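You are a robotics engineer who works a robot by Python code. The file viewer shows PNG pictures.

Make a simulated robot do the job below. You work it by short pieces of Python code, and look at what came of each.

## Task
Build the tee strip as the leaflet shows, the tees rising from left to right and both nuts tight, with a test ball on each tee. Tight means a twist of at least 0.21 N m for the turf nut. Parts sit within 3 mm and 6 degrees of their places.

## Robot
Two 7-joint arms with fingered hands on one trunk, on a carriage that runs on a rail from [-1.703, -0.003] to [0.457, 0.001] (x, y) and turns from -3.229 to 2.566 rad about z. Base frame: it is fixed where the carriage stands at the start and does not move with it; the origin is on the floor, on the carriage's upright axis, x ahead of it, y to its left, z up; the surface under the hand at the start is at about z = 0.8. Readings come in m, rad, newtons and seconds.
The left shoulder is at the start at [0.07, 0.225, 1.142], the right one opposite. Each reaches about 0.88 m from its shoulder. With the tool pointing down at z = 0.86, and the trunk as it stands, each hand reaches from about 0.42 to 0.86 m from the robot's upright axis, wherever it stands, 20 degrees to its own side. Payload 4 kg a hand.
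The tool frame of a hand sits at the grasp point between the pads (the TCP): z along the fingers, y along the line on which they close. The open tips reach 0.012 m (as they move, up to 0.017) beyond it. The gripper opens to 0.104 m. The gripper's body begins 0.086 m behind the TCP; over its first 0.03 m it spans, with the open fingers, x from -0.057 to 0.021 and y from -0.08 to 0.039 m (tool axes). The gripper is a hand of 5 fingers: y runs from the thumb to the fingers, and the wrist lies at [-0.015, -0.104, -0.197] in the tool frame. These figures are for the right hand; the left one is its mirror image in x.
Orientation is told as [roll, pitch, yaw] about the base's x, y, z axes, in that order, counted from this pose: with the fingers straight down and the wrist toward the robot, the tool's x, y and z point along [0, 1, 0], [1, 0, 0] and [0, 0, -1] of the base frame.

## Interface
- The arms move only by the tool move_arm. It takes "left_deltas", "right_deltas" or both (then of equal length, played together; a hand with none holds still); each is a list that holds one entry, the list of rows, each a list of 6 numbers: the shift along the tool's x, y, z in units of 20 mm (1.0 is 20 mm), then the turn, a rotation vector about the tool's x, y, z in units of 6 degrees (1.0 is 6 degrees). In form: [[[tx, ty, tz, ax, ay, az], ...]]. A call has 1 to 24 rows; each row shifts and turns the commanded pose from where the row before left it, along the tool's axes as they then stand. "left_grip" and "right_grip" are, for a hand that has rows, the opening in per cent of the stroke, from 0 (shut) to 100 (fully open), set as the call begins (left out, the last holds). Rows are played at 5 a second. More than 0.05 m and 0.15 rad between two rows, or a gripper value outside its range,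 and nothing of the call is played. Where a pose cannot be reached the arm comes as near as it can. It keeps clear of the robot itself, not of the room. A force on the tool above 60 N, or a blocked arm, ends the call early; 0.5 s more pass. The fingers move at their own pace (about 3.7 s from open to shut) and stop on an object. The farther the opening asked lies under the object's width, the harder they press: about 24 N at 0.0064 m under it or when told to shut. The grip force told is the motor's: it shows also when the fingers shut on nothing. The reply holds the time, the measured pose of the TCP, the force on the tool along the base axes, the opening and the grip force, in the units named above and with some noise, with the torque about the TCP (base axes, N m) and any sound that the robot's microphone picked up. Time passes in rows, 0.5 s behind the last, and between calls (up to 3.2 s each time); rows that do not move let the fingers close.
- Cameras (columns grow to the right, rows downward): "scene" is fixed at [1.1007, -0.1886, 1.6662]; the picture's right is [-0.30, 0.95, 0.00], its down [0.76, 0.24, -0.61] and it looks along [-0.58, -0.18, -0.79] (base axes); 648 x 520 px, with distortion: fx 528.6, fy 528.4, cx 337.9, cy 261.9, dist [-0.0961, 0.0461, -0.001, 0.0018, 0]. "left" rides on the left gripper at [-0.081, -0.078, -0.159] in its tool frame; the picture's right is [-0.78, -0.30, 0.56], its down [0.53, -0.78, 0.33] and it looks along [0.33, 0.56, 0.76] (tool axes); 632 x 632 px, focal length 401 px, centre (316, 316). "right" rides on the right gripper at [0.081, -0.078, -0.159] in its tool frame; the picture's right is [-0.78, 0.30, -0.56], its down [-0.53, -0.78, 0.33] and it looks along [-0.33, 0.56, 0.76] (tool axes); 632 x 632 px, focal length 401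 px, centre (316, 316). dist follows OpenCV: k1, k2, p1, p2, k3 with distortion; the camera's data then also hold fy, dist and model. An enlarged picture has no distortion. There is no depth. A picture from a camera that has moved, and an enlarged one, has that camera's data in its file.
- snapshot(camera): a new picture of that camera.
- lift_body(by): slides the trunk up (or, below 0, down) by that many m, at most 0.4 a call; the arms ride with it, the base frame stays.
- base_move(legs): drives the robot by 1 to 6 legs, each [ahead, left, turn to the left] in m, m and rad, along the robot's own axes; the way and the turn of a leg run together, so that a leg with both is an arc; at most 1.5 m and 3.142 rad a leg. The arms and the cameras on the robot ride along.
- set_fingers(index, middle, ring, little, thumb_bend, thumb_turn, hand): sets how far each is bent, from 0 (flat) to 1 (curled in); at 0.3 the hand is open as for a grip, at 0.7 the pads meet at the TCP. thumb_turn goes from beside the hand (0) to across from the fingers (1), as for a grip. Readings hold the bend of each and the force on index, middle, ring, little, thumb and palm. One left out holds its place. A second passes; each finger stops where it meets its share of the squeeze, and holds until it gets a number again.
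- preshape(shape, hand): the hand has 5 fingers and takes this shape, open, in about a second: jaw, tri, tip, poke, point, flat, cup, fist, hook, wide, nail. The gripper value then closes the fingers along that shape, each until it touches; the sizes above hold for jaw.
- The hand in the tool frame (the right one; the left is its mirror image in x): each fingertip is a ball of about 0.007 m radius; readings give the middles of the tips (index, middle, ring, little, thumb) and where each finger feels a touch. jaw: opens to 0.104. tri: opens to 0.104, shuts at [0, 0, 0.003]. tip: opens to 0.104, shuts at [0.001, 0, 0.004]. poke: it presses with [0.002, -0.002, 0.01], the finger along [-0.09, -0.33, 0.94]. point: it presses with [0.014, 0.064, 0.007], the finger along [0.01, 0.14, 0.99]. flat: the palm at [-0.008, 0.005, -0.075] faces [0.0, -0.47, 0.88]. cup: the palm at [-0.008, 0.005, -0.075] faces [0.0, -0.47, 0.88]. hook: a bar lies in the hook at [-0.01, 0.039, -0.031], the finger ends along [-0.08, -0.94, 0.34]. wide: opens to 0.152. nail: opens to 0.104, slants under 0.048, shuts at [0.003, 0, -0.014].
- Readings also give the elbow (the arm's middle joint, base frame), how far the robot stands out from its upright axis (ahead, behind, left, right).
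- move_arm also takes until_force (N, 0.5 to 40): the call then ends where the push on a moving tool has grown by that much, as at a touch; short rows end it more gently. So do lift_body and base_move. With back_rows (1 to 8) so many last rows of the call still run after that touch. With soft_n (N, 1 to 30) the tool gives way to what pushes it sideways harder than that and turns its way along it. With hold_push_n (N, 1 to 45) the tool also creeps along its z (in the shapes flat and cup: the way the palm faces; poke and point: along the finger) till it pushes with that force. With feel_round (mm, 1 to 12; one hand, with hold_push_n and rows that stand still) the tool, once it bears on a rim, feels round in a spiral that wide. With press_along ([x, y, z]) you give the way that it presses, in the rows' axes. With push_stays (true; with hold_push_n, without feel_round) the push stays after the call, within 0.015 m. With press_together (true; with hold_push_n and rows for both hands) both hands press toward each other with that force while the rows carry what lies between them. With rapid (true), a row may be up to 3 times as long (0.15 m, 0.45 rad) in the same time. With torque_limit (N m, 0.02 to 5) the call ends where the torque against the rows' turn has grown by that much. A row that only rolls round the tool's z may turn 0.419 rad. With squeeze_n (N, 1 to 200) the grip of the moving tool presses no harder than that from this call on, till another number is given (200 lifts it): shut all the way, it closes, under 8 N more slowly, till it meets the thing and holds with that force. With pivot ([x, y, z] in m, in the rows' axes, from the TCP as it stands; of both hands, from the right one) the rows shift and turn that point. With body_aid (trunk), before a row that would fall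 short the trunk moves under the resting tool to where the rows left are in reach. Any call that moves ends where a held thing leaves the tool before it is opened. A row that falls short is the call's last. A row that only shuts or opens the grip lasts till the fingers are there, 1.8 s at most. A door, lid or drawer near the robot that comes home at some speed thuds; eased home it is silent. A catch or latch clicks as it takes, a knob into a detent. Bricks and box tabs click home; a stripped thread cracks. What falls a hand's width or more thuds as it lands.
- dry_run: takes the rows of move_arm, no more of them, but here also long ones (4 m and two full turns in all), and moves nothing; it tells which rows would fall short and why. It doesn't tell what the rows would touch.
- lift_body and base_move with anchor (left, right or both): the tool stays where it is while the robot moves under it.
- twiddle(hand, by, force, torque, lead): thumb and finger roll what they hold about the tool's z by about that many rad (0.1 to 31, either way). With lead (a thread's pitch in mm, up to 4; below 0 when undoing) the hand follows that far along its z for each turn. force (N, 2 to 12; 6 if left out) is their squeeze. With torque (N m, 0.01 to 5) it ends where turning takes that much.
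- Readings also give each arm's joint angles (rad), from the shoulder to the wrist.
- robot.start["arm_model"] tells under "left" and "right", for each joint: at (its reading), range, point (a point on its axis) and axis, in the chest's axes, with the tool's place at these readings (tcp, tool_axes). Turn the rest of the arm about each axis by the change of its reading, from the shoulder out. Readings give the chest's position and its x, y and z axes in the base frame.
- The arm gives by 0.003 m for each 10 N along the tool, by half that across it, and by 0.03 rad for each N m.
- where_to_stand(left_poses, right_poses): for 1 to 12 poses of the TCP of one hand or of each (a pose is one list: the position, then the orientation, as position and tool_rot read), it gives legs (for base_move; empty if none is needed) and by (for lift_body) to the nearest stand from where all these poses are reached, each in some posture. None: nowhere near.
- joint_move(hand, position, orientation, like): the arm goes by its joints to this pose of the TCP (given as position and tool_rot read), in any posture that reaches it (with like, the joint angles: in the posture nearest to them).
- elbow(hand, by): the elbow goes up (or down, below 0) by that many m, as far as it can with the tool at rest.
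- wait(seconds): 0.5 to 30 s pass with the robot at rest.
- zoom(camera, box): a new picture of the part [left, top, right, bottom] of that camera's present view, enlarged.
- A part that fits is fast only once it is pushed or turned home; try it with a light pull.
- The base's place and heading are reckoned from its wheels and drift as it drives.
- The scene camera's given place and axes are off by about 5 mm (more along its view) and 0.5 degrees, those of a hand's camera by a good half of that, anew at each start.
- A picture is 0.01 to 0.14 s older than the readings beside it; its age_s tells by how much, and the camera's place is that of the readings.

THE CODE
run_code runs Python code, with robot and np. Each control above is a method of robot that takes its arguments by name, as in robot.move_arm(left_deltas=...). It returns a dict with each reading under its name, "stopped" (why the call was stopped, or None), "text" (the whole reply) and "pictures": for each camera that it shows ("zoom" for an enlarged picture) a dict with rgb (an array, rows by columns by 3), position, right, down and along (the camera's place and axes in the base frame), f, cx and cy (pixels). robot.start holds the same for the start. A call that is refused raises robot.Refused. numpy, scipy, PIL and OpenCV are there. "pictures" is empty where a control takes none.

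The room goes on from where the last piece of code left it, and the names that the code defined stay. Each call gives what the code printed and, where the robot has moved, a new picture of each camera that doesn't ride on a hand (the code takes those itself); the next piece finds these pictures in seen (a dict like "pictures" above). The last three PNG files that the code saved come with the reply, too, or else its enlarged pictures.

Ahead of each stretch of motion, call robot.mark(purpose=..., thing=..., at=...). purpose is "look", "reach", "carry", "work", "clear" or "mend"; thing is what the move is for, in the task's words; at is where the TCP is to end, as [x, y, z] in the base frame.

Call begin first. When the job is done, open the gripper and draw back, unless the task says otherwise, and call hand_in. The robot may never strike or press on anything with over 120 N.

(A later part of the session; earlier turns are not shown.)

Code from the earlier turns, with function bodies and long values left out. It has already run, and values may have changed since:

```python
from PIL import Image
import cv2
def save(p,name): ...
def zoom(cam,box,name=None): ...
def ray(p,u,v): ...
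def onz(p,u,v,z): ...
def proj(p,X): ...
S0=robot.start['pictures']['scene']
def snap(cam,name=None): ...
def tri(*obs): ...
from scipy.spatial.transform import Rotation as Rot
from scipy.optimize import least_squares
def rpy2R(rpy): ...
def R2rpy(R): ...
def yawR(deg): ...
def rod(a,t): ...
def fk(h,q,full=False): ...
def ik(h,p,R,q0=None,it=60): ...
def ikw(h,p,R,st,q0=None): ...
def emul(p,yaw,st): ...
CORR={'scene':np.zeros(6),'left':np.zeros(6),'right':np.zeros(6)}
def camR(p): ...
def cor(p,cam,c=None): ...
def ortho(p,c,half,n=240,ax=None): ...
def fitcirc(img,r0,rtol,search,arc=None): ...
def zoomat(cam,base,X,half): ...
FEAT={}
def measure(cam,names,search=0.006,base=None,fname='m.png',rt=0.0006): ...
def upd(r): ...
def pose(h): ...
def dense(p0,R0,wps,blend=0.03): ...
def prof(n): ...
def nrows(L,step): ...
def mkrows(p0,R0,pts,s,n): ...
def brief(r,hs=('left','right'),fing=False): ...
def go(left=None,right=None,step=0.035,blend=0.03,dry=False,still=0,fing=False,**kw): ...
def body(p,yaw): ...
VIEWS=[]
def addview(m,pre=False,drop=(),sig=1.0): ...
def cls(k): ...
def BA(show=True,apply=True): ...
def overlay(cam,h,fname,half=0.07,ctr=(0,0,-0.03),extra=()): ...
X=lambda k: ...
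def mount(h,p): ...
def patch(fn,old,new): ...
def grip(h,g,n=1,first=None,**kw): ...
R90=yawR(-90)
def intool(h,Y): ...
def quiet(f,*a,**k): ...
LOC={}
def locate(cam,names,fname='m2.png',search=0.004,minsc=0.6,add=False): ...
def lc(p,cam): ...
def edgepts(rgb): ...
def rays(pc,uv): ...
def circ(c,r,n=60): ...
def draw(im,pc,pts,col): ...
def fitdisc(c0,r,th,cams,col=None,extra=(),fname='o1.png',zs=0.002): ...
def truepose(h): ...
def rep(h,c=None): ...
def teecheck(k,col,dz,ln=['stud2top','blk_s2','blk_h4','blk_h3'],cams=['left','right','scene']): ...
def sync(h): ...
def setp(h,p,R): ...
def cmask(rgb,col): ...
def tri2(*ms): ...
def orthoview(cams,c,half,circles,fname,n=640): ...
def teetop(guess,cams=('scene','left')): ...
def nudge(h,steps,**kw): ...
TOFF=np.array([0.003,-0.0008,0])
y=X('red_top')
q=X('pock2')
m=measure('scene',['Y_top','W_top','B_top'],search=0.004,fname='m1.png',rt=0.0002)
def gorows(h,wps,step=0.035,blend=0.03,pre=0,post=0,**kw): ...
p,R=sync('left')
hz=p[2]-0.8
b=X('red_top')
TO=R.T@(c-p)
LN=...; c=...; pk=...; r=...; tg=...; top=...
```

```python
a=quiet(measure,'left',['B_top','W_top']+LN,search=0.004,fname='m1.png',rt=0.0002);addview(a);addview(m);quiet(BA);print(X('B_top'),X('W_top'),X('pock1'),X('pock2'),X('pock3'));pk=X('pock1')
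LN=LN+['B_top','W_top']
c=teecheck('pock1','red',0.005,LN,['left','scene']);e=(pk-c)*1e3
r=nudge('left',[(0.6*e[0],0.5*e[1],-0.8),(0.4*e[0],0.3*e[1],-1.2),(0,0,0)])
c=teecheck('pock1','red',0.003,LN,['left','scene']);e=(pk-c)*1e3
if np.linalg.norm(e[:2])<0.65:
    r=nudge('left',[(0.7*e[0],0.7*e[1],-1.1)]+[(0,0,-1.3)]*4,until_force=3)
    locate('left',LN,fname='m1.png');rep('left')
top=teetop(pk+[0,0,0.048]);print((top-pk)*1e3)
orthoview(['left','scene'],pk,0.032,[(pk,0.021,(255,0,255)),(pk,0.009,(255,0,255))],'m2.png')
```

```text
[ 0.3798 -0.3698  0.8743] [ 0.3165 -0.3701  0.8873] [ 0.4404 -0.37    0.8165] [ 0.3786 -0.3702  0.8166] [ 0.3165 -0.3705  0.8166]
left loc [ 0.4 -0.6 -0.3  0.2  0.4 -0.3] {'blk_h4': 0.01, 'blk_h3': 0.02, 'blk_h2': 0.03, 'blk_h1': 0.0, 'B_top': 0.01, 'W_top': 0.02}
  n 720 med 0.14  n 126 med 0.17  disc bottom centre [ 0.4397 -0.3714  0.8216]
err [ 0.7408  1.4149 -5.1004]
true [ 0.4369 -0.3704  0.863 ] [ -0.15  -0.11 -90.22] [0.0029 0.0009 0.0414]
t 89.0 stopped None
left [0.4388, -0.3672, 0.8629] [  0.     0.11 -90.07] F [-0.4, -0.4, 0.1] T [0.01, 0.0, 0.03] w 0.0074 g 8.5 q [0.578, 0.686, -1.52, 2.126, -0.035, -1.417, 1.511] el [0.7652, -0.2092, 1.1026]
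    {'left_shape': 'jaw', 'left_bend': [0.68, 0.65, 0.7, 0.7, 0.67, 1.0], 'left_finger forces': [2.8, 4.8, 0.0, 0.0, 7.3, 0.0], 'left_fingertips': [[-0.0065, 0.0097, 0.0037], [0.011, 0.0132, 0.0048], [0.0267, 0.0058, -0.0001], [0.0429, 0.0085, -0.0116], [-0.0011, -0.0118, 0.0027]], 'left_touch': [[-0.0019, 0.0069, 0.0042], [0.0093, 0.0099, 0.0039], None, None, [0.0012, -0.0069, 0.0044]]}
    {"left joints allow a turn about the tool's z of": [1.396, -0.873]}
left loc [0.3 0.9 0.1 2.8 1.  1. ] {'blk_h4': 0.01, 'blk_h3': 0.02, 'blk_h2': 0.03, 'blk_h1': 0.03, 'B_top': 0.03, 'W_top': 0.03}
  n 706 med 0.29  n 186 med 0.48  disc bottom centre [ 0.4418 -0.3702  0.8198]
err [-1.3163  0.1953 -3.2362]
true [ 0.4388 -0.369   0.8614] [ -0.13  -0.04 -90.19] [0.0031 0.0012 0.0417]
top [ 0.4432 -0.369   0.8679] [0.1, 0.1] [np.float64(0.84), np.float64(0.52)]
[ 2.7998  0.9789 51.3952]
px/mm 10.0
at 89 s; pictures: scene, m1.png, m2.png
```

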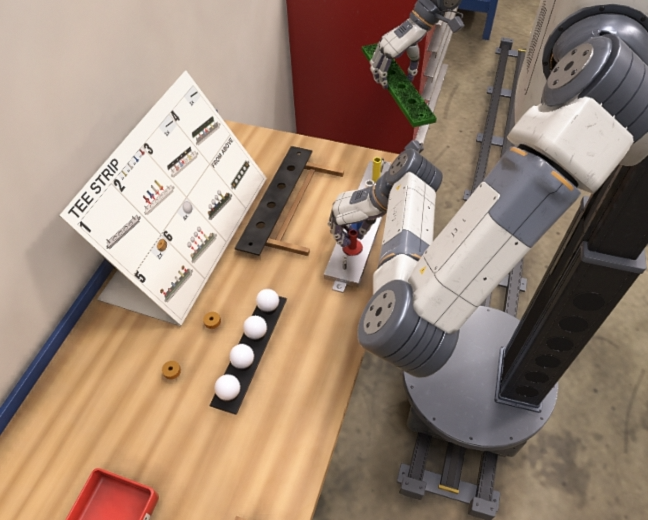

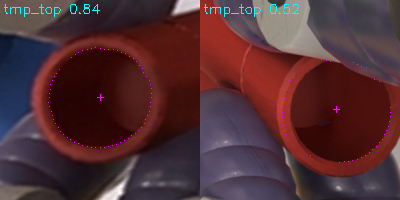

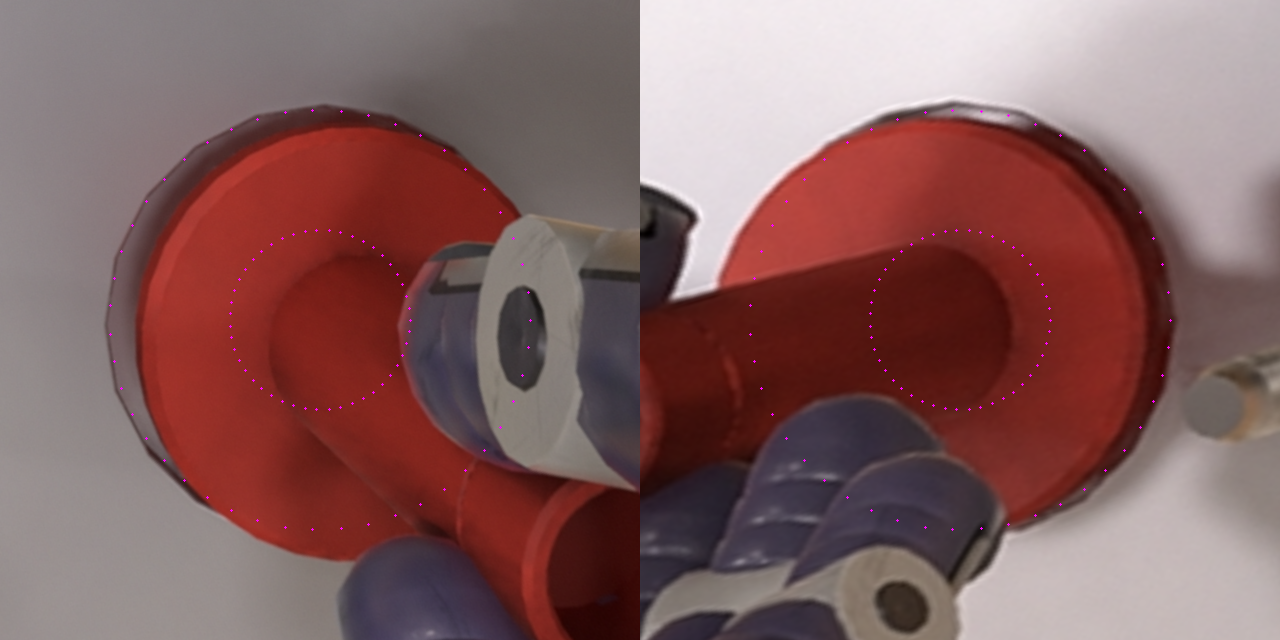

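```python
r=nudge('left',[(-0.8,0.4,-0.2),(0,0,-0.8)]+[(0,0,-1.35)]*4,until_force=3)
locate('left',LN,fname='m1.png');rep('left')
top=teetop(pk+[0.001,0,0.046]);print(None if top is None else (top-pk)*1e3)
orthoview(['left','scene'],pk,0.032,[(pk,0.021,(255,0,255)),(pk,0.009,(255,0,255))],'m2.png')
```

```text
t 90.7 stopped None
left [0.4371, -0.3666, 0.857] [ -0.06   0.11 -90.07] F [-0.1, 0.1, -0.3] T [-0.01, 0.02, -0.02] w 0.0097 g 8.6 q [0.569, 0.679, -1.522, 2.108, -0.044, -1.407, 1.515] el [0.7647, -0.2086, 1.0973]
    {'left_shape': 'jaw', 'left_bend': [0.68, 0.66, 0.7, 0.7, 0.67, 1.0], 'left_finger forces': [3.0, 5.0, 0.1, 0.0, 7.2, 0.0], 'left_fingertips': [[-0.0057, 0.0102, 0.0025], [0.0115, 0.0131, 0.0039], [0.0267, 0.0058, -0.0001], [0.0429, 0.0085, -0.0116], [-0.0023, -0.0119, 0.003]], 'left_touch': [[-0.0016, 0.0058, 0.0043], [0.0094, 0.0075, 0.0041], None, None, [0.0019, -0.0071, 0.003]]}
    {"left joints allow a turn about the tool's z of": [1.396, -0.873]}
left loc [-0.8  0.6  0.2 -0.4  1.5  1.3] {'blk_h4': 0.03, 'blk_h3': 0.04, 'blk_h2': 0.04, 'blk_h1': 0.01, 'B_top': 0.05, 'W_top': 0.03}
true [ 0.4373 -0.3686  0.8557] [ -0.15  -0.06 -90.2 ] 
top [ 0.4417 -0.3676  0.8634] [0.2, 0.2] [np.float64(0.82), np.float64(0.79)]
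[ 1.2103  2.3903 46.843 ]
px/mm 10.0
at 91 s; pictures: scene, m1.png, m2.png
```

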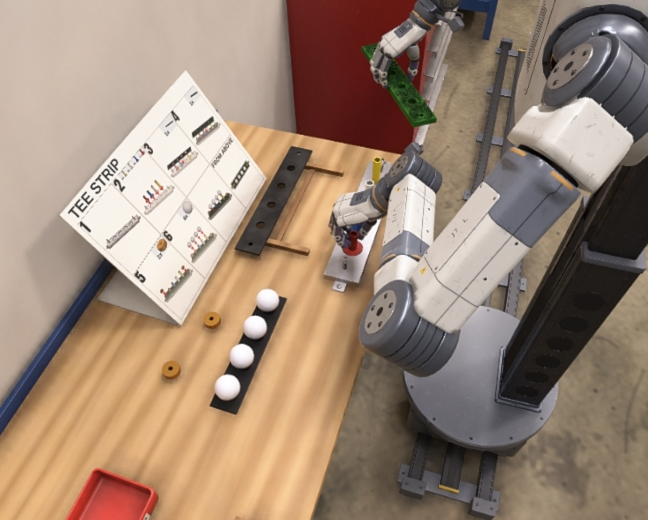

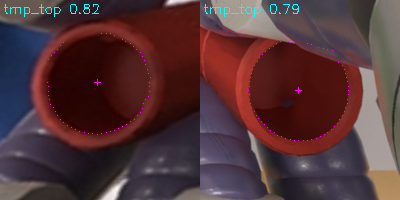

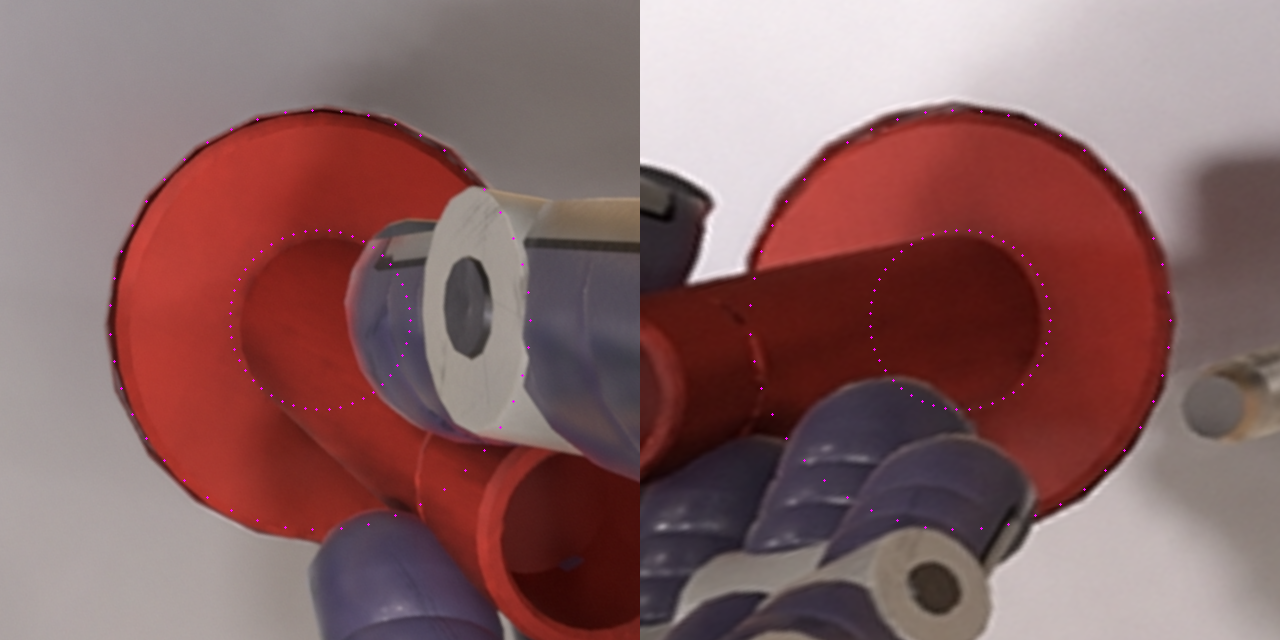

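```python
orthoview(['left','scene'],np.array([0.30,-0.535,0.808]),0.032,[],'m2.png')
print(lc(snap('left'),'left')['position'])
for k in FEAT:
    if k.startswith('blk') or k.startswith('stud'): print(k,X(k))
```

```text
px/mm 10.0
[ 0.3539 -0.286   1.0226]
stud1top [ 0.4952 -0.3701  0.8557]
stud2top [ 0.1994 -0.3707  0.8557]
blk_h1 [ 0.4409 -0.575   0.8201]
blk_h2 [ 0.379  -0.5752  0.8201]
blk_h3 [ 0.3171 -0.5753  0.8201]
blk_h4 [ 0.255  -0.5755  0.8201]
blk_s1 [ 0.4959 -0.5749  0.8201]
blk_s2 [ 0.2    -0.5757  0.8201]
at 91 s; pictures: m2.png
```

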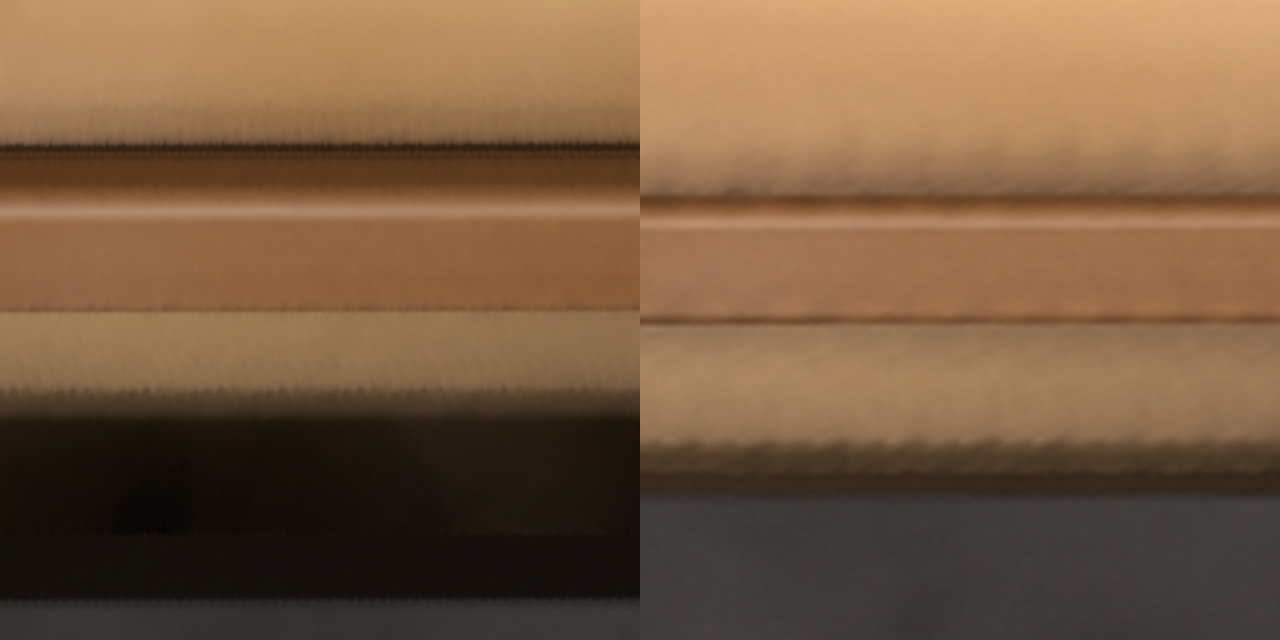

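```python
p,R=sync('left')
robot.mark(purpose='clear',thing='red tee',at=[float(p[0]),float(p[1]),0.90])
r=grip('left',42,1);setp('left',p,R)
bc=np.mean([X('blk_'+k) for k in('s1','s2','h1','h2','h3','h4')],0)
Rb=yawR(-90.5);tg=bc-Rb@[0.002,-0.0005,0];tg[2]=0.8215
robot.mark(purpose='reach',thing='black strip',at=[float(v) for v in tg])
r=gorows('left',[([p[0],p[1],0.90],R),([0.42,-0.47,0.895],Rb),([tg[0],tg[1],0.865],Rb),(tg,Rb)],blend=0.02,step=0.028,left_grip=68,post=1)
L9=snap('left','l.png')
q=X('pock1');q[2]=0.8622;FEAT['R_top']=[q,0.00695,'c']
locate('left',['blk_s2','blk_h4','blk_h3','blk_h1'],fname='m2.png',add=True);p,R=sync('left');print(intool('left',bc))
overlay('scene','left','o1.png',0.06,(0,0,-0.01));
```

```text
true [ 0.4373 -0.3686  0.8557] [ -0.15  -0.06 -90.2 ]
t 92.1 stopped None
left [0.4373, -0.3667, 0.8571] [  0.     0.11 -90.07] F [0.8, 0.0, 0.2] T [0.01, -0.04, -0.01] w 0.0439 g 0.1 q [0.569, 0.681, -1.522, 2.11, -0.044, -1.408, 1.515] el [0.7647, -0.2086, 1.0973]
    {'left_shape': 'jaw', 'left_bend': [0.53, 0.54, 0.53, 0.53, 0.54, 1.0], 'left_finger forces': [0.0, 0.1, 0.0, 0.0, 0.0, 0.0], 'left_fingertips': [[-0.0056, 0.0287, 0.004], [0.011, 0.0286, 0.0032], [0.0282, 0.0286, -0.0003], [0.0436, 0.031, -0.0134], [-0.0002, -0.0298, 0.0025]]}
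    {'left_mean force': [-0.04, -0.03, 0.2], 'right_mean force': [0.12, 0.1, -1.17], "left joints allow a turn about the tool's z of": [1.396, -0.873]}
t 95.5 stopped None
left [0.3463, -0.5752, 0.8214] [  0.11   0.23 -90.64] F [1.3, -0.3, -0.2] T [0.01, 0.02, 0.02] w 0.0697 g 0.0 q [0.806, 0.22, -1.41, 1.283, 0.229, -1.079, 1.274] el [0.6222, -0.3031, 1.1036]
    {'left_shape': 'jaw', 'left_bend': [0.43, 0.43, 0.43, 0.44, 0.43, 0.99], 'left_finger forces': [0.0, 0.1, 0.0, 0.1, 0.1, 0.1], 'left_fingertips': [[-0.0058, 0.0413, 0.0034], [0.0112, 0.0424, 0.0022], [0.0279, 0.0429, 0.0003], [0.0428, 0.0432, -0.0119], [0.0, -0.0423, 0.0029]]}
    {"left joints allow a turn about the tool's z of": [0.873, -1.222]}
left loc [-0.8 -1.3 -0.3  0.8 -0.4 -0.2] {'blk_s2': 0.02, 'blk_h4': 0.03, 'blk_h3': 0.03}
true [ 0.347  -0.576   0.8209] [  0.11   0.16 -90.54]
[ 0.0009 -0.0007  0.0008]
at 96 s; pictures: scene, l.png, m2.png, o1.png
```

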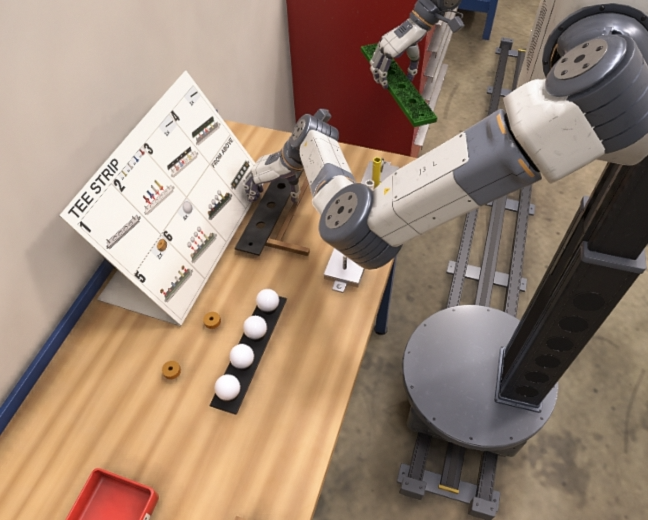

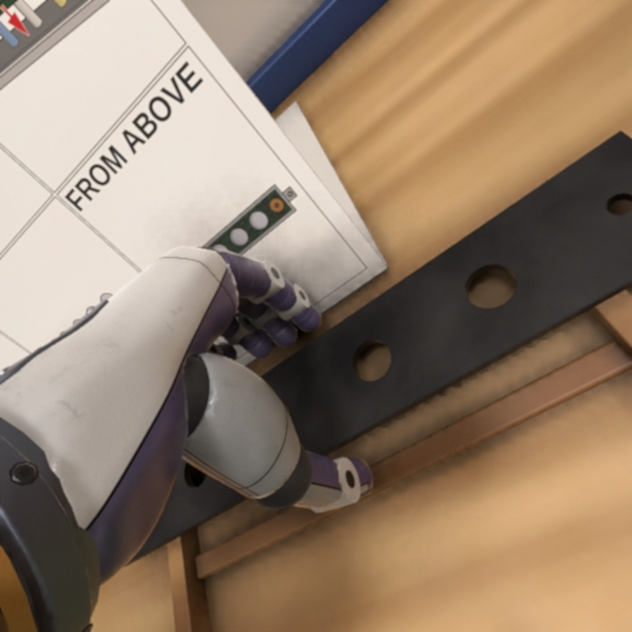

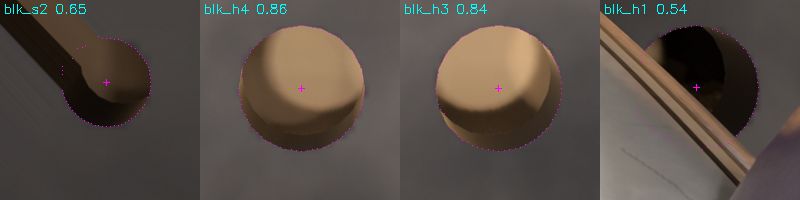

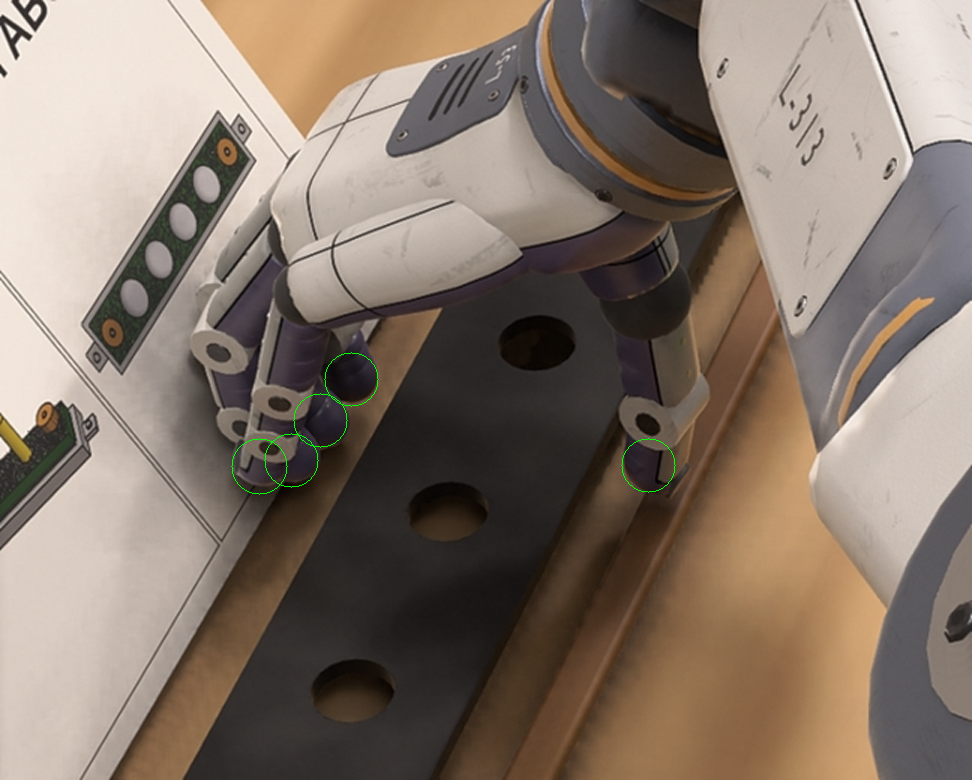

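```python
r=grip('left',0,2,squeeze_n=16)
L9=snap('left','l.png')
a=measure('scene',['blk_s1','blk_h1','blk_h2','blk_h3'],search=0.008,fname='m1.png',rt=0.0002)
b=measure('right',['blk_s2','blk_h4','blk_h3'],search=0.008,fname='m2.png',rt=0.0002)
overlay('scene','left','o1.png',0.06,(0,0,-0.01));R7=snap('right','r.png')
```

```text
t 97.3 stopped None
left [0.3459, -0.5752, 0.8214] [  0.11   0.23 -90.64] F [-0.6, 0.2, 0.0] T [-0.02, 0.0, -0.04] w 0.0497 g 15.7 q [0.805, 0.22, -1.412, 1.283, 0.227, -1.079, 1.276] el [0.6222, -0.3031, 1.1036]
    {'left_shape': 'jaw', 'left_bend': [0.5, 0.51, 0.51, 0.47, 0.52, 1.0], 'left_finger forces': [8.0, 4.3, 2.2, 0.0, 14.6, 0.0], 'left_fingertips': [[-0.0056, 0.0316, 0.004], [0.0111, 0.0335, 0.0037], [0.0281, 0.0321, -0.0008], [0.0436, 0.0401, -0.0115], [0.0002, -0.0324, 0.0031]], 'left_touch': [[-0.0067, 0.028, 0.0035], [0.0108, 0.0286, 0.0044], [0.0279, 0.0271, 0.0023], None, [-0.0005, -0.0279, 0.0035]]}
    {'left_mean force': [-0.1, -0.06, 0.15], 'right_mean force': [-0.19, 0.16, -1.29], "left joints allow a turn about the tool's z of": [0.873, -1.222]}
blk_s1     [ 0.4958 -0.574   0.8201] d [-0.1  0.9  0. ] r 4.63 sc 0.87
blk_h1     [ 0.4409 -0.5744  0.8201] d [0.  0.6 0. ] r 10.06 sc 0.76
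blk_h2     [ 0.379  -0.5749  0.8201] d [0.  0.3 0. ] r 10.05 sc 0.77
blk_h3     [ 0.3168 -0.5753  0.8201] d [-0.2  0.   0. ] r 9.95 sc 0.85
blk_s2     [ 0.2004 -0.5759  0.8201] d [ 0.4 -0.2  0. ] r 4.65 sc 0.87
blk_h4     [ 0.2554 -0.5755  0.8201] d [0.4 0.  0. ] r 10.04 sc 0.83
blk_h3     [ 0.3176 -0.5751  0.8201] d [0.5 0.3 0. ] r 9.99 sc 0.83
at 97 s; pictures: scene, m2.png, o1.png, r.png
```

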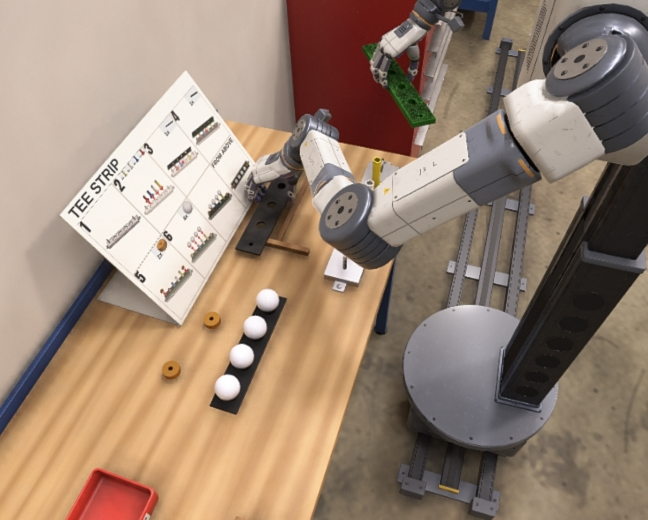

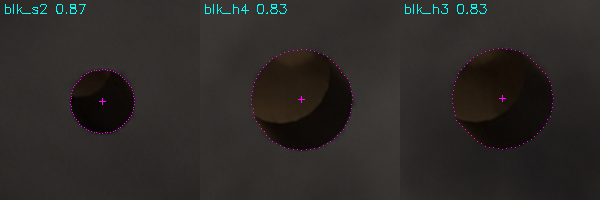

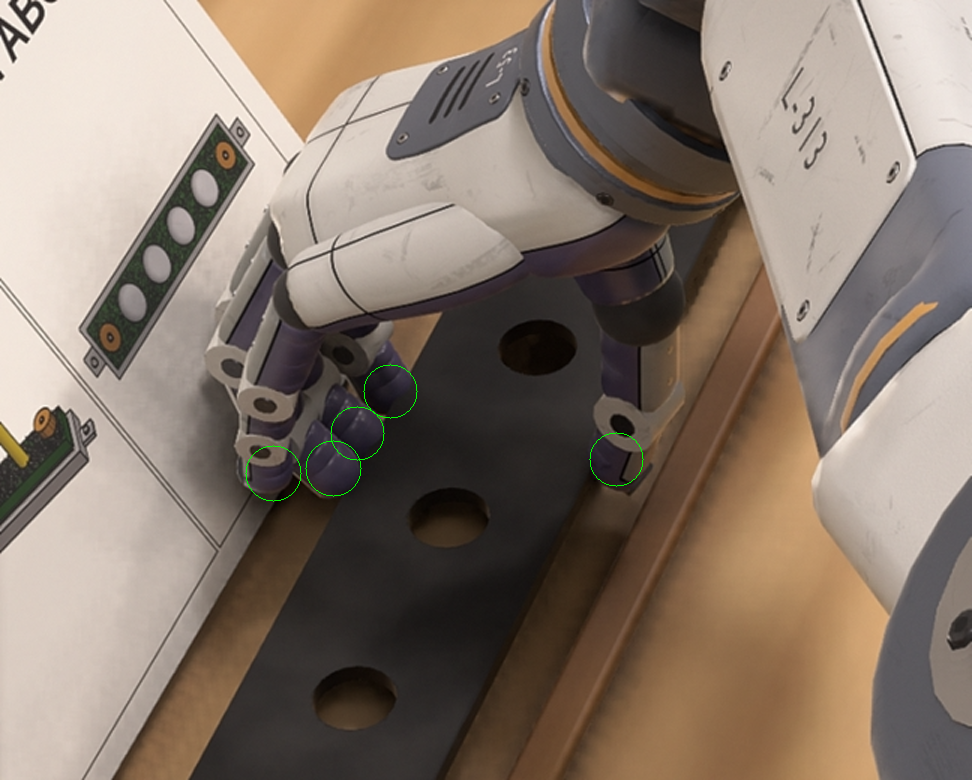

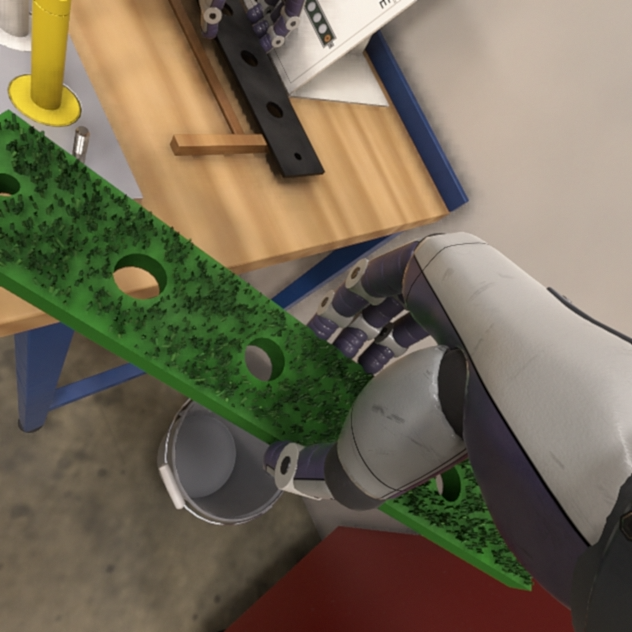

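```python
locate('left',['blk_h4','blk_h3'],fname='m2.png');p,R=sync('left')
s1,s2=X('stud1top'),X('stud2top');BC=(s1+s2)/2;BYAW=np.degrees(np.arctan2(*(s1-s2)[1::-1]));print(BC,BYAW)
bc=np.array([0.3479,-0.5751,0.8201]);SO=R.T@(bc-p);syaw=0.42
Rn=rod([0,0,1],np.radians(BYAW-syaw))@R
tg=np.array([BC[0],BC[1],0.9105])-Rn@SO
robot.mark(purpose='carry',thing='black strip',at=[float(tg[0]),float(tg[1]),0.829])
r=gorows('left',[([p[0],p[1]+0.002,0.875],R),([p[0],-0.50,0.928],Rn),([tg[0],tg[1],0.928],Rn),(tg,Rn)],blend=0.025,step=0.018,post=2)
L9=snap('left','l.png');R8=snap('right','r.png');save(zoomat('scene',S0,[0.37,-0.37,0.88],0.13),'o1.png')
```

```text
left loc [-0.8 -1.3 -0.2  1.3 -0.6  1.1] {'blk_h4': 0.07, 'blk_h3': 0.09}
true [ 0.3468 -0.5761  0.8209] [  0.14   0.11 -90.66]
[ 0.3473 -0.3704  0.8557] 0.12353817540487685
t 101.4 stopped None
left [0.3426, -0.3705, 0.9118] [  0.     0.23 -90.64] F [0.0, 1.7, -1.9] T [-0.03, 0.01, -0.02] w 0.0488 g 16.2 q [0.672, 0.391, -1.522, 2.096, 0.051, -1.682, 1.501] el [0.6773, -0.2614, 1.0824]
    {'left_shape': 'jaw', 'left_bend': [0.5, 0.5, 0.54, 0.51, 0.53, 1.0], 'left_finger forces': [8.6, 4.7, 0.9, 0.1, 14.1, 0.0], 'left_fingertips': [[-0.0061, 0.0329, 0.0032], [0.0111, 0.0335, 0.0037], [0.0271, 0.0286, 0.0005], [0.0433, 0.0352, -0.0118], [0.0011, -0.0328, 0.0034]], 'left_touch': [[-0.0059, 0.0281, 0.0037], [0.0112, 0.0283, 0.0059], [0.0271, 0.0282, 0.0071], None, [0.0012, -0.0287, 0.0035]]}
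    {'left_mean force': [-0.33, -0.51, -2.54], 'right_mean force': [-0.13, 0.03, -1.33], "left joints allow a turn about the tool's z of": [1.571, -0.349]}
at 101 s; pictures: scene, l.png, r.png, o1.png
```

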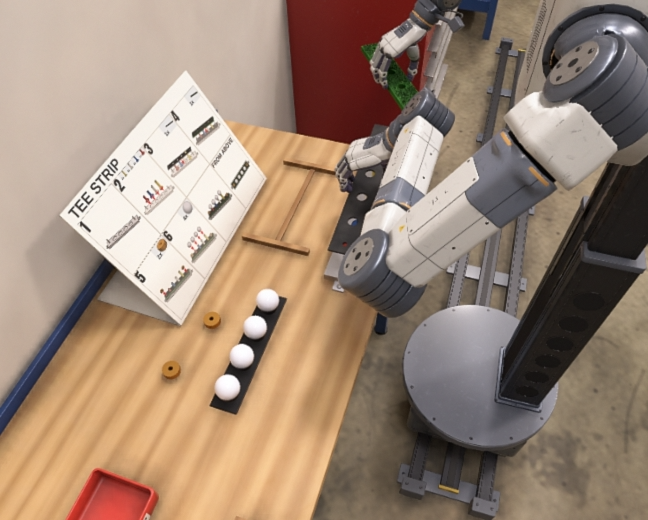

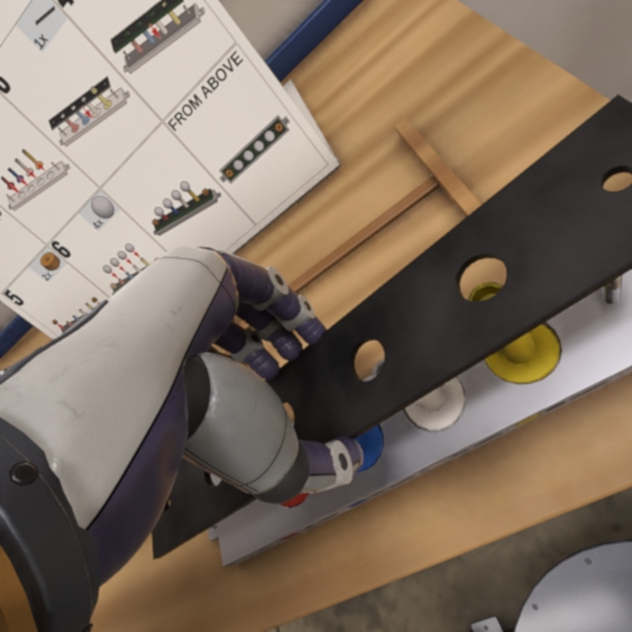

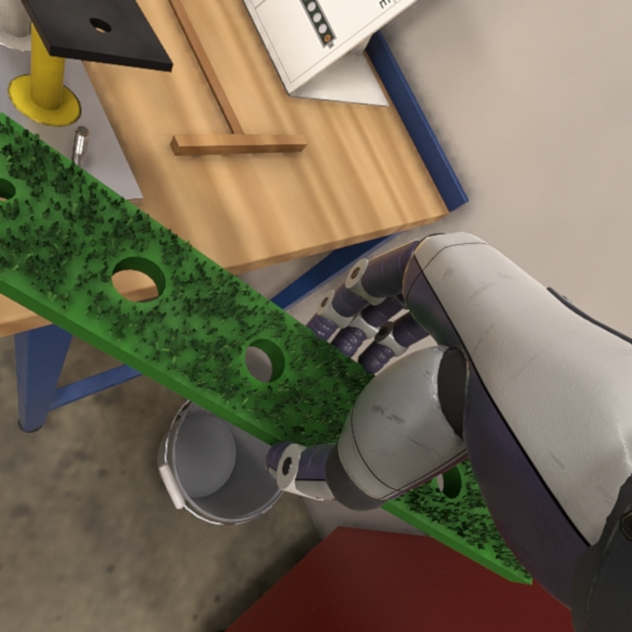

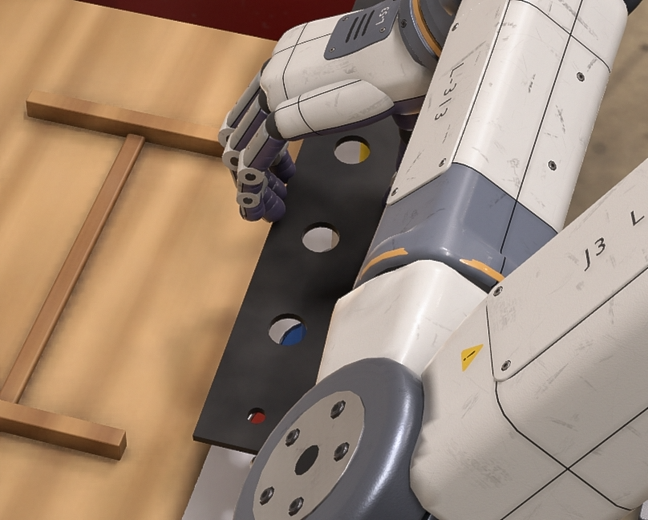

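```python
HX=np.array([0.148,0.093,0.031,-0.031,-0.093,-0.148]);HR=np.array([.00463,.01005,.01005,.01005,.01005,.00463])
def sR(a): return Rot.from_euler('xyz',a[3:6]).as_matrix()
def sholes(a,dz=0): return a[:3]+np.stack([HX,0*HX,0*HX+dz],1)@sR(a).T
def smask(rgb,kind):
    g=cv2.GaussianBlur(rgb,(0,0),0.9).astype(int)
    if kind=='turf': return (g[...,1]>g[...,0]*1.22+2)&(g[...,1]>g[...,2]*1.3+2)
    return (g.max(2)<92)&(g.max(2)-g.min(2)<24)&(g[...,2]-g[...,1]<7)
def sres(a,pc,uv,th):
    R=sR(a);o=R.T@(pc['position']-a[:3]);d=rays(pc,uv)@R
    A=o[:2]+d[:,:2]*(-o[2]/d[:,2:]);B=o[:2]+d[:,:2]*((-th-o[2])/d[:,2:])
    bx=lambda q:np.maximum(np.abs(q[:,0])-0.168,np.abs(q[:,1])-0.028)
    out=np.minimum(np.minimum(bx(A),bx(B)),bx((A+B)/2))
    for x,r in zip(HX,HR): out=np.maximum(out,r-np.maximum(np.hypot(A[:,0]-x,A[:,1]),np.hypot(B[:,0]-x,B[:,1])))
    return out
def fitstrip(a0,kind,shots,ws=(0.004,0.002,0.001,0.0006),fname='m2.png',tight=()):
    th=0.014 if kind=='turf' else 0.005;D=[];bases={}
    for cam,x,half in shots:
        bases.setdefault(cam,None);bases[cam]=bases[cam] or snap(cam)
        z=zoomat(cam,bases[cam],a0[:3]+sR(a0)@[x,0,0],half)
        if z is None: continue
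        cs=[c for c in cv2.findContours(smask(z['rgb'],kind).astype(np.uint8),cv2.RETR_LIST,cv2.CHAIN_APPROX_NONE)[0] if len(c)>40]
        if not cs: continue
        uv=np.vstack([c[::2,0,:] for c in cs])+.5;H,W=z['rgb'].shape[:2]
        uv=uv[(uv[:,0]>2)&(uv[:,1]>2)&(uv[:,0]<W-2)&(uv[:,1]<H-2)];D.append((cam,z,uv))
    def pcs(x): return [cor(z,cam,CORR['scene'] if cam=='scene' else (LOC[cam] if cam in tight else CORR[cam])+x[(6 if cam=='left' else 12):][:6]) for cam,z,uv in D]
    x=np.r_[a0,np.zeros(12)]
    sg=np.concatenate([np.array([.0007]*3+[.0012]*3)*(0.15 if c in tight else 1) for c in('left','right')])
    for w in ws:
        sel=[np.abs(sres(x,pc,uv,th))<w for pc,(c,z,uv) in zip(pcs(x),D)]
        def f(x):
            e=np.concatenate([sres(x,pc,uv[k],th) for pc,(c,z,uv),k in zip(pcs(x),D,sel)]);s=w/3
            return np.r_[np.sign(e)*s*np.sqrt(np.log1p((e/s)**2))/0.002,x[6:]/sg]
        x=least_squares(f,x,x_scale=1e-3,max_nfev=25).x
    ims=[]
    for pc,(c,z,uv),k in zip(pcs(x),D,sel):
        im=(255*(z['rgb']/255.)**0.7).astype(np.uint8);R=sR(x)
        for hx,r in zip(HX,HR): draw(im,pc,x[:3]+circ([hx,0,0],r,30)@R.T,(255,0,255))
        t=np.linspace(-1,1,120)[:,None]
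        for e in(t*[.168,0,0]+[0,.028,0],t*[.168,0,0]-[0,.028,0],t[::6]*[0,.028,0]+[.168,0,0],t[::6]*[0,.028,0]-[.168,0,0]): draw(im,pc,x[:3]+e@R.T,(255,0,255))
        for u,v in uv[k]: im[int(v),int(u)]=(0,255,255)
        ims.append(cv2.resize(im,(500,450),interpolation=cv2.INTER_AREA));print(c,k.sum(),round(float(np.median(np.abs(sres(x,pc,uv[k],th))))*1e3,2) if k.sum() else None,end=' | ')
    while len(ims)%3: ims.append(np.zeros_like(ims[0]))
    Image.fromarray(np.vstack([np.hstack(ims[i:i+3]) for i in range(0,len(ims),3)])).save(fname)
    a=x[:6];print('\ncam',np.round(x[6:]*1e3,1));print('centre off',np.round((a[:2]-BC[:2])*1e3,2),'top z',round(a[2],4),'rpy',np.round(np.degrees(a[3:])-[0,0,BYAW],2))
    for k,q in zip(['stud1top','R_top','B_top','W_top','Y_top','stud2top'],sholes(a,-th)): print('  ',k,np.round((q-X(k))*1e3,1))
    return a
zz=zoomat('scene',S0,[0.37,-0.37,0.88],0.13)
obs=[(cor(zz,'scene'),0,(257,416)),(cor(zz,'scene'),1,(288,329)),(cor(zz,'scene'),2,(321,238)),(cor(zz,'scene'),3,(352,149.5)),(cor(R8,'right'),5,(101,25)),(cor(L9,'left'),4,(483,279)),(cor(L9,'left'),3,(369,360)),(cor(L9,'left'),5,(617,179))]
s=least_squares(lambda a:np.r_[np.concatenate([(proj(p,sholes(a)[i])[0]-uv)/p['f'] for p,i,uv in obs]),a[3]],np.array([BC[0],BC[1],0.91,0,0,0]),x_scale=1e-3);print(s.x)
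locate('right',['stud2top'],fname='m1.png')
SH=[('scene',0.12,0.05),('scene',0.0,0.05),('left',-0.031,0.035),('left',-0.093,0.03),('left',-0.14,0.025),('right',-0.148,0.035)]
sa=fitstrip(s.x,'blk',SH,tight=['right'])
```

```text
[ 0.3449 -0.3716  0.9071  0.      0.1572 -0.0067]
right loc [ 0.2  0.2  0.2 -0.2  0.3 -0. ] {'stud2top': 0.0}
scene 328 0.13 | scene 355 0.22 | left 504 0.08 | left 567 0.07 | left 507 0.06 | right 366 0.21 | 
cam [ 0.1  1.1 -0.3 -0.7  0.1 -0.2 -0.   0.   0.  -0.   0.  -0. ]
centre off [-2.   -0.34] top z 0.9093 rpy [ 2.17  8.01 -0.34]
   stud1top [-4.1 -1.  28.1]
   R_top [-3.7 -0.9 29.2]
   B_top [-4.5 -0.8 25.8]
   W_top [-2.6 -0.3 21.4]
   Y_top [ 9.6  3.  28.8]
   stud2top [-1.3  0.7 69.3]
at 101 s; pictures: m1.png, m2.png
```

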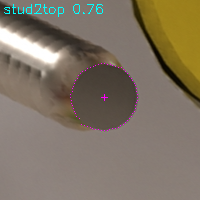

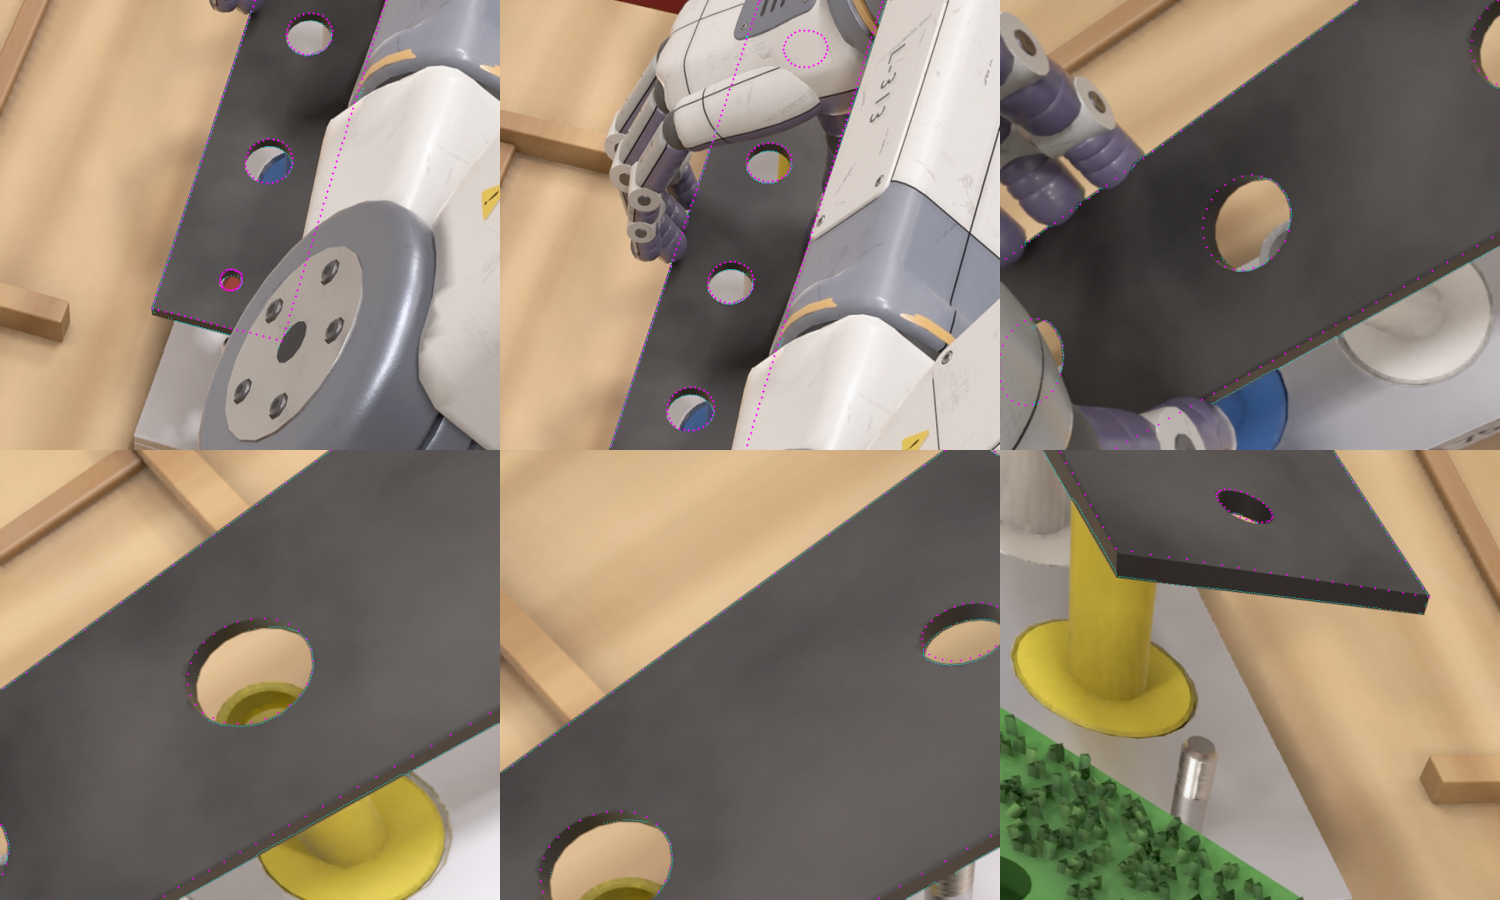

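```python
for v in VIEWS:
    if 'Y_top' in v['m']:
        o=v['m'].pop('Y_top');FEAT['Y_top'][0]=onz(dict(cor(o['pose'],'scene'),f=1,cx=0,cy=0),*o['xy'],0.9000);print(X('Y_top'),X('pock4'))
def stripmove(h,a,dx,dy,ztop,rpy=(0,0,0)):
    p,R=pose(h);Rt_=Rot.from_euler('xyz',np.radians(np.array(rpy)+[0,0,BYAW])).as_matrix();dR=Rt_@sR(a).T
    c=np.array([BC[0]+dx*1e-3,BC[1]+dy*1e-3,ztop]);return c+dR@(p-a[:3]),dR@R
w=stripmove('left',sa,0.7,0.3,0.9095)
r=gorows('left',[w],step=0.012,post=2)
locate('right',['stud2top'],fname='m1.png')
sa=fitstrip(np.array([BC[0]+.0007,BC[1],0.9095,0,0.01,0.002]),'blk',SH,tight=['right'],ws=(0.005,0.003,0.002,0.001,0.0006))
```

```text
[ 0.2556 -0.3705  0.9   ] [ 0.2546 -0.3705  0.8166]
t 103.1 stopped None
left [0.3485, -0.3679, 0.9111] [  8.31  -2.06 -90.53] F [-0.4, -0.4, -2.5] T [-0.02, 0.0, 0.01] w 0.0489 g 15.9 q [0.707, 0.318, -1.588, 2.056, 0.014, -1.831, 1.47] el [0.6545, -0.2749, 1.0809]
    {'left_shape': 'jaw', 'left_bend': [0.5, 0.5, 0.54, 0.51, 0.52, 1.0], 'left_finger forces': [9.5, 4.4, 1.1, 0.1, 14.9, 0.1], 'left_fingertips': [[-0.0061, 0.0329, 0.0032], [0.0111, 0.0335, 0.0037], [0.0266, 0.028, 0.0004], [0.0429, 0.0336, -0.0116], [-0.0009, -0.0329, 0.0028]], 'left_touch': [[-0.0057, 0.0282, 0.0042], [0.0106, 0.0281, 0.0055], [0.029, 0.026, 0.008], None, [-0.0008, -0.0282, 0.003]]}
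    {'left_mean force': [0.25, -0.01, -1.85], 'right_mean force': [-0.16, 0.22, -1.03], "left joints allow a turn about the tool's z of": [4.712, -0.698]}
right loc [ 0.2  0.1  0.2 -0.2  0.3  0. ] {'stud2top': 0.0}
scene 284 0.14 | scene 319 0.18 | left 527 0.06 | left 556 0.07 | left 553 0.08 | right 519 0.18 | 
cam [-0.7  0.   0.2 -0.2 -0.3 -0.3 -0.   0.  -0.  -0.  -0.  -0. ]
centre off [2.61 0.7 ] top z 0.9092 rpy [-0.49 -0.08  1.38]
   stud1top [ 2.7  4.2 48.8]
   R_top [ 2.5  2.7 42.1]
   B_top [ 1.1  0.9 30. ]
   W_top [ 2.4 -0.4 16.8]
   Y_top [ 1.4 -1.7  4.1]
   stud2top [ 2.6 -2.9 48.3]
at 103 s; pictures: scene, m1.png, m2.png
```

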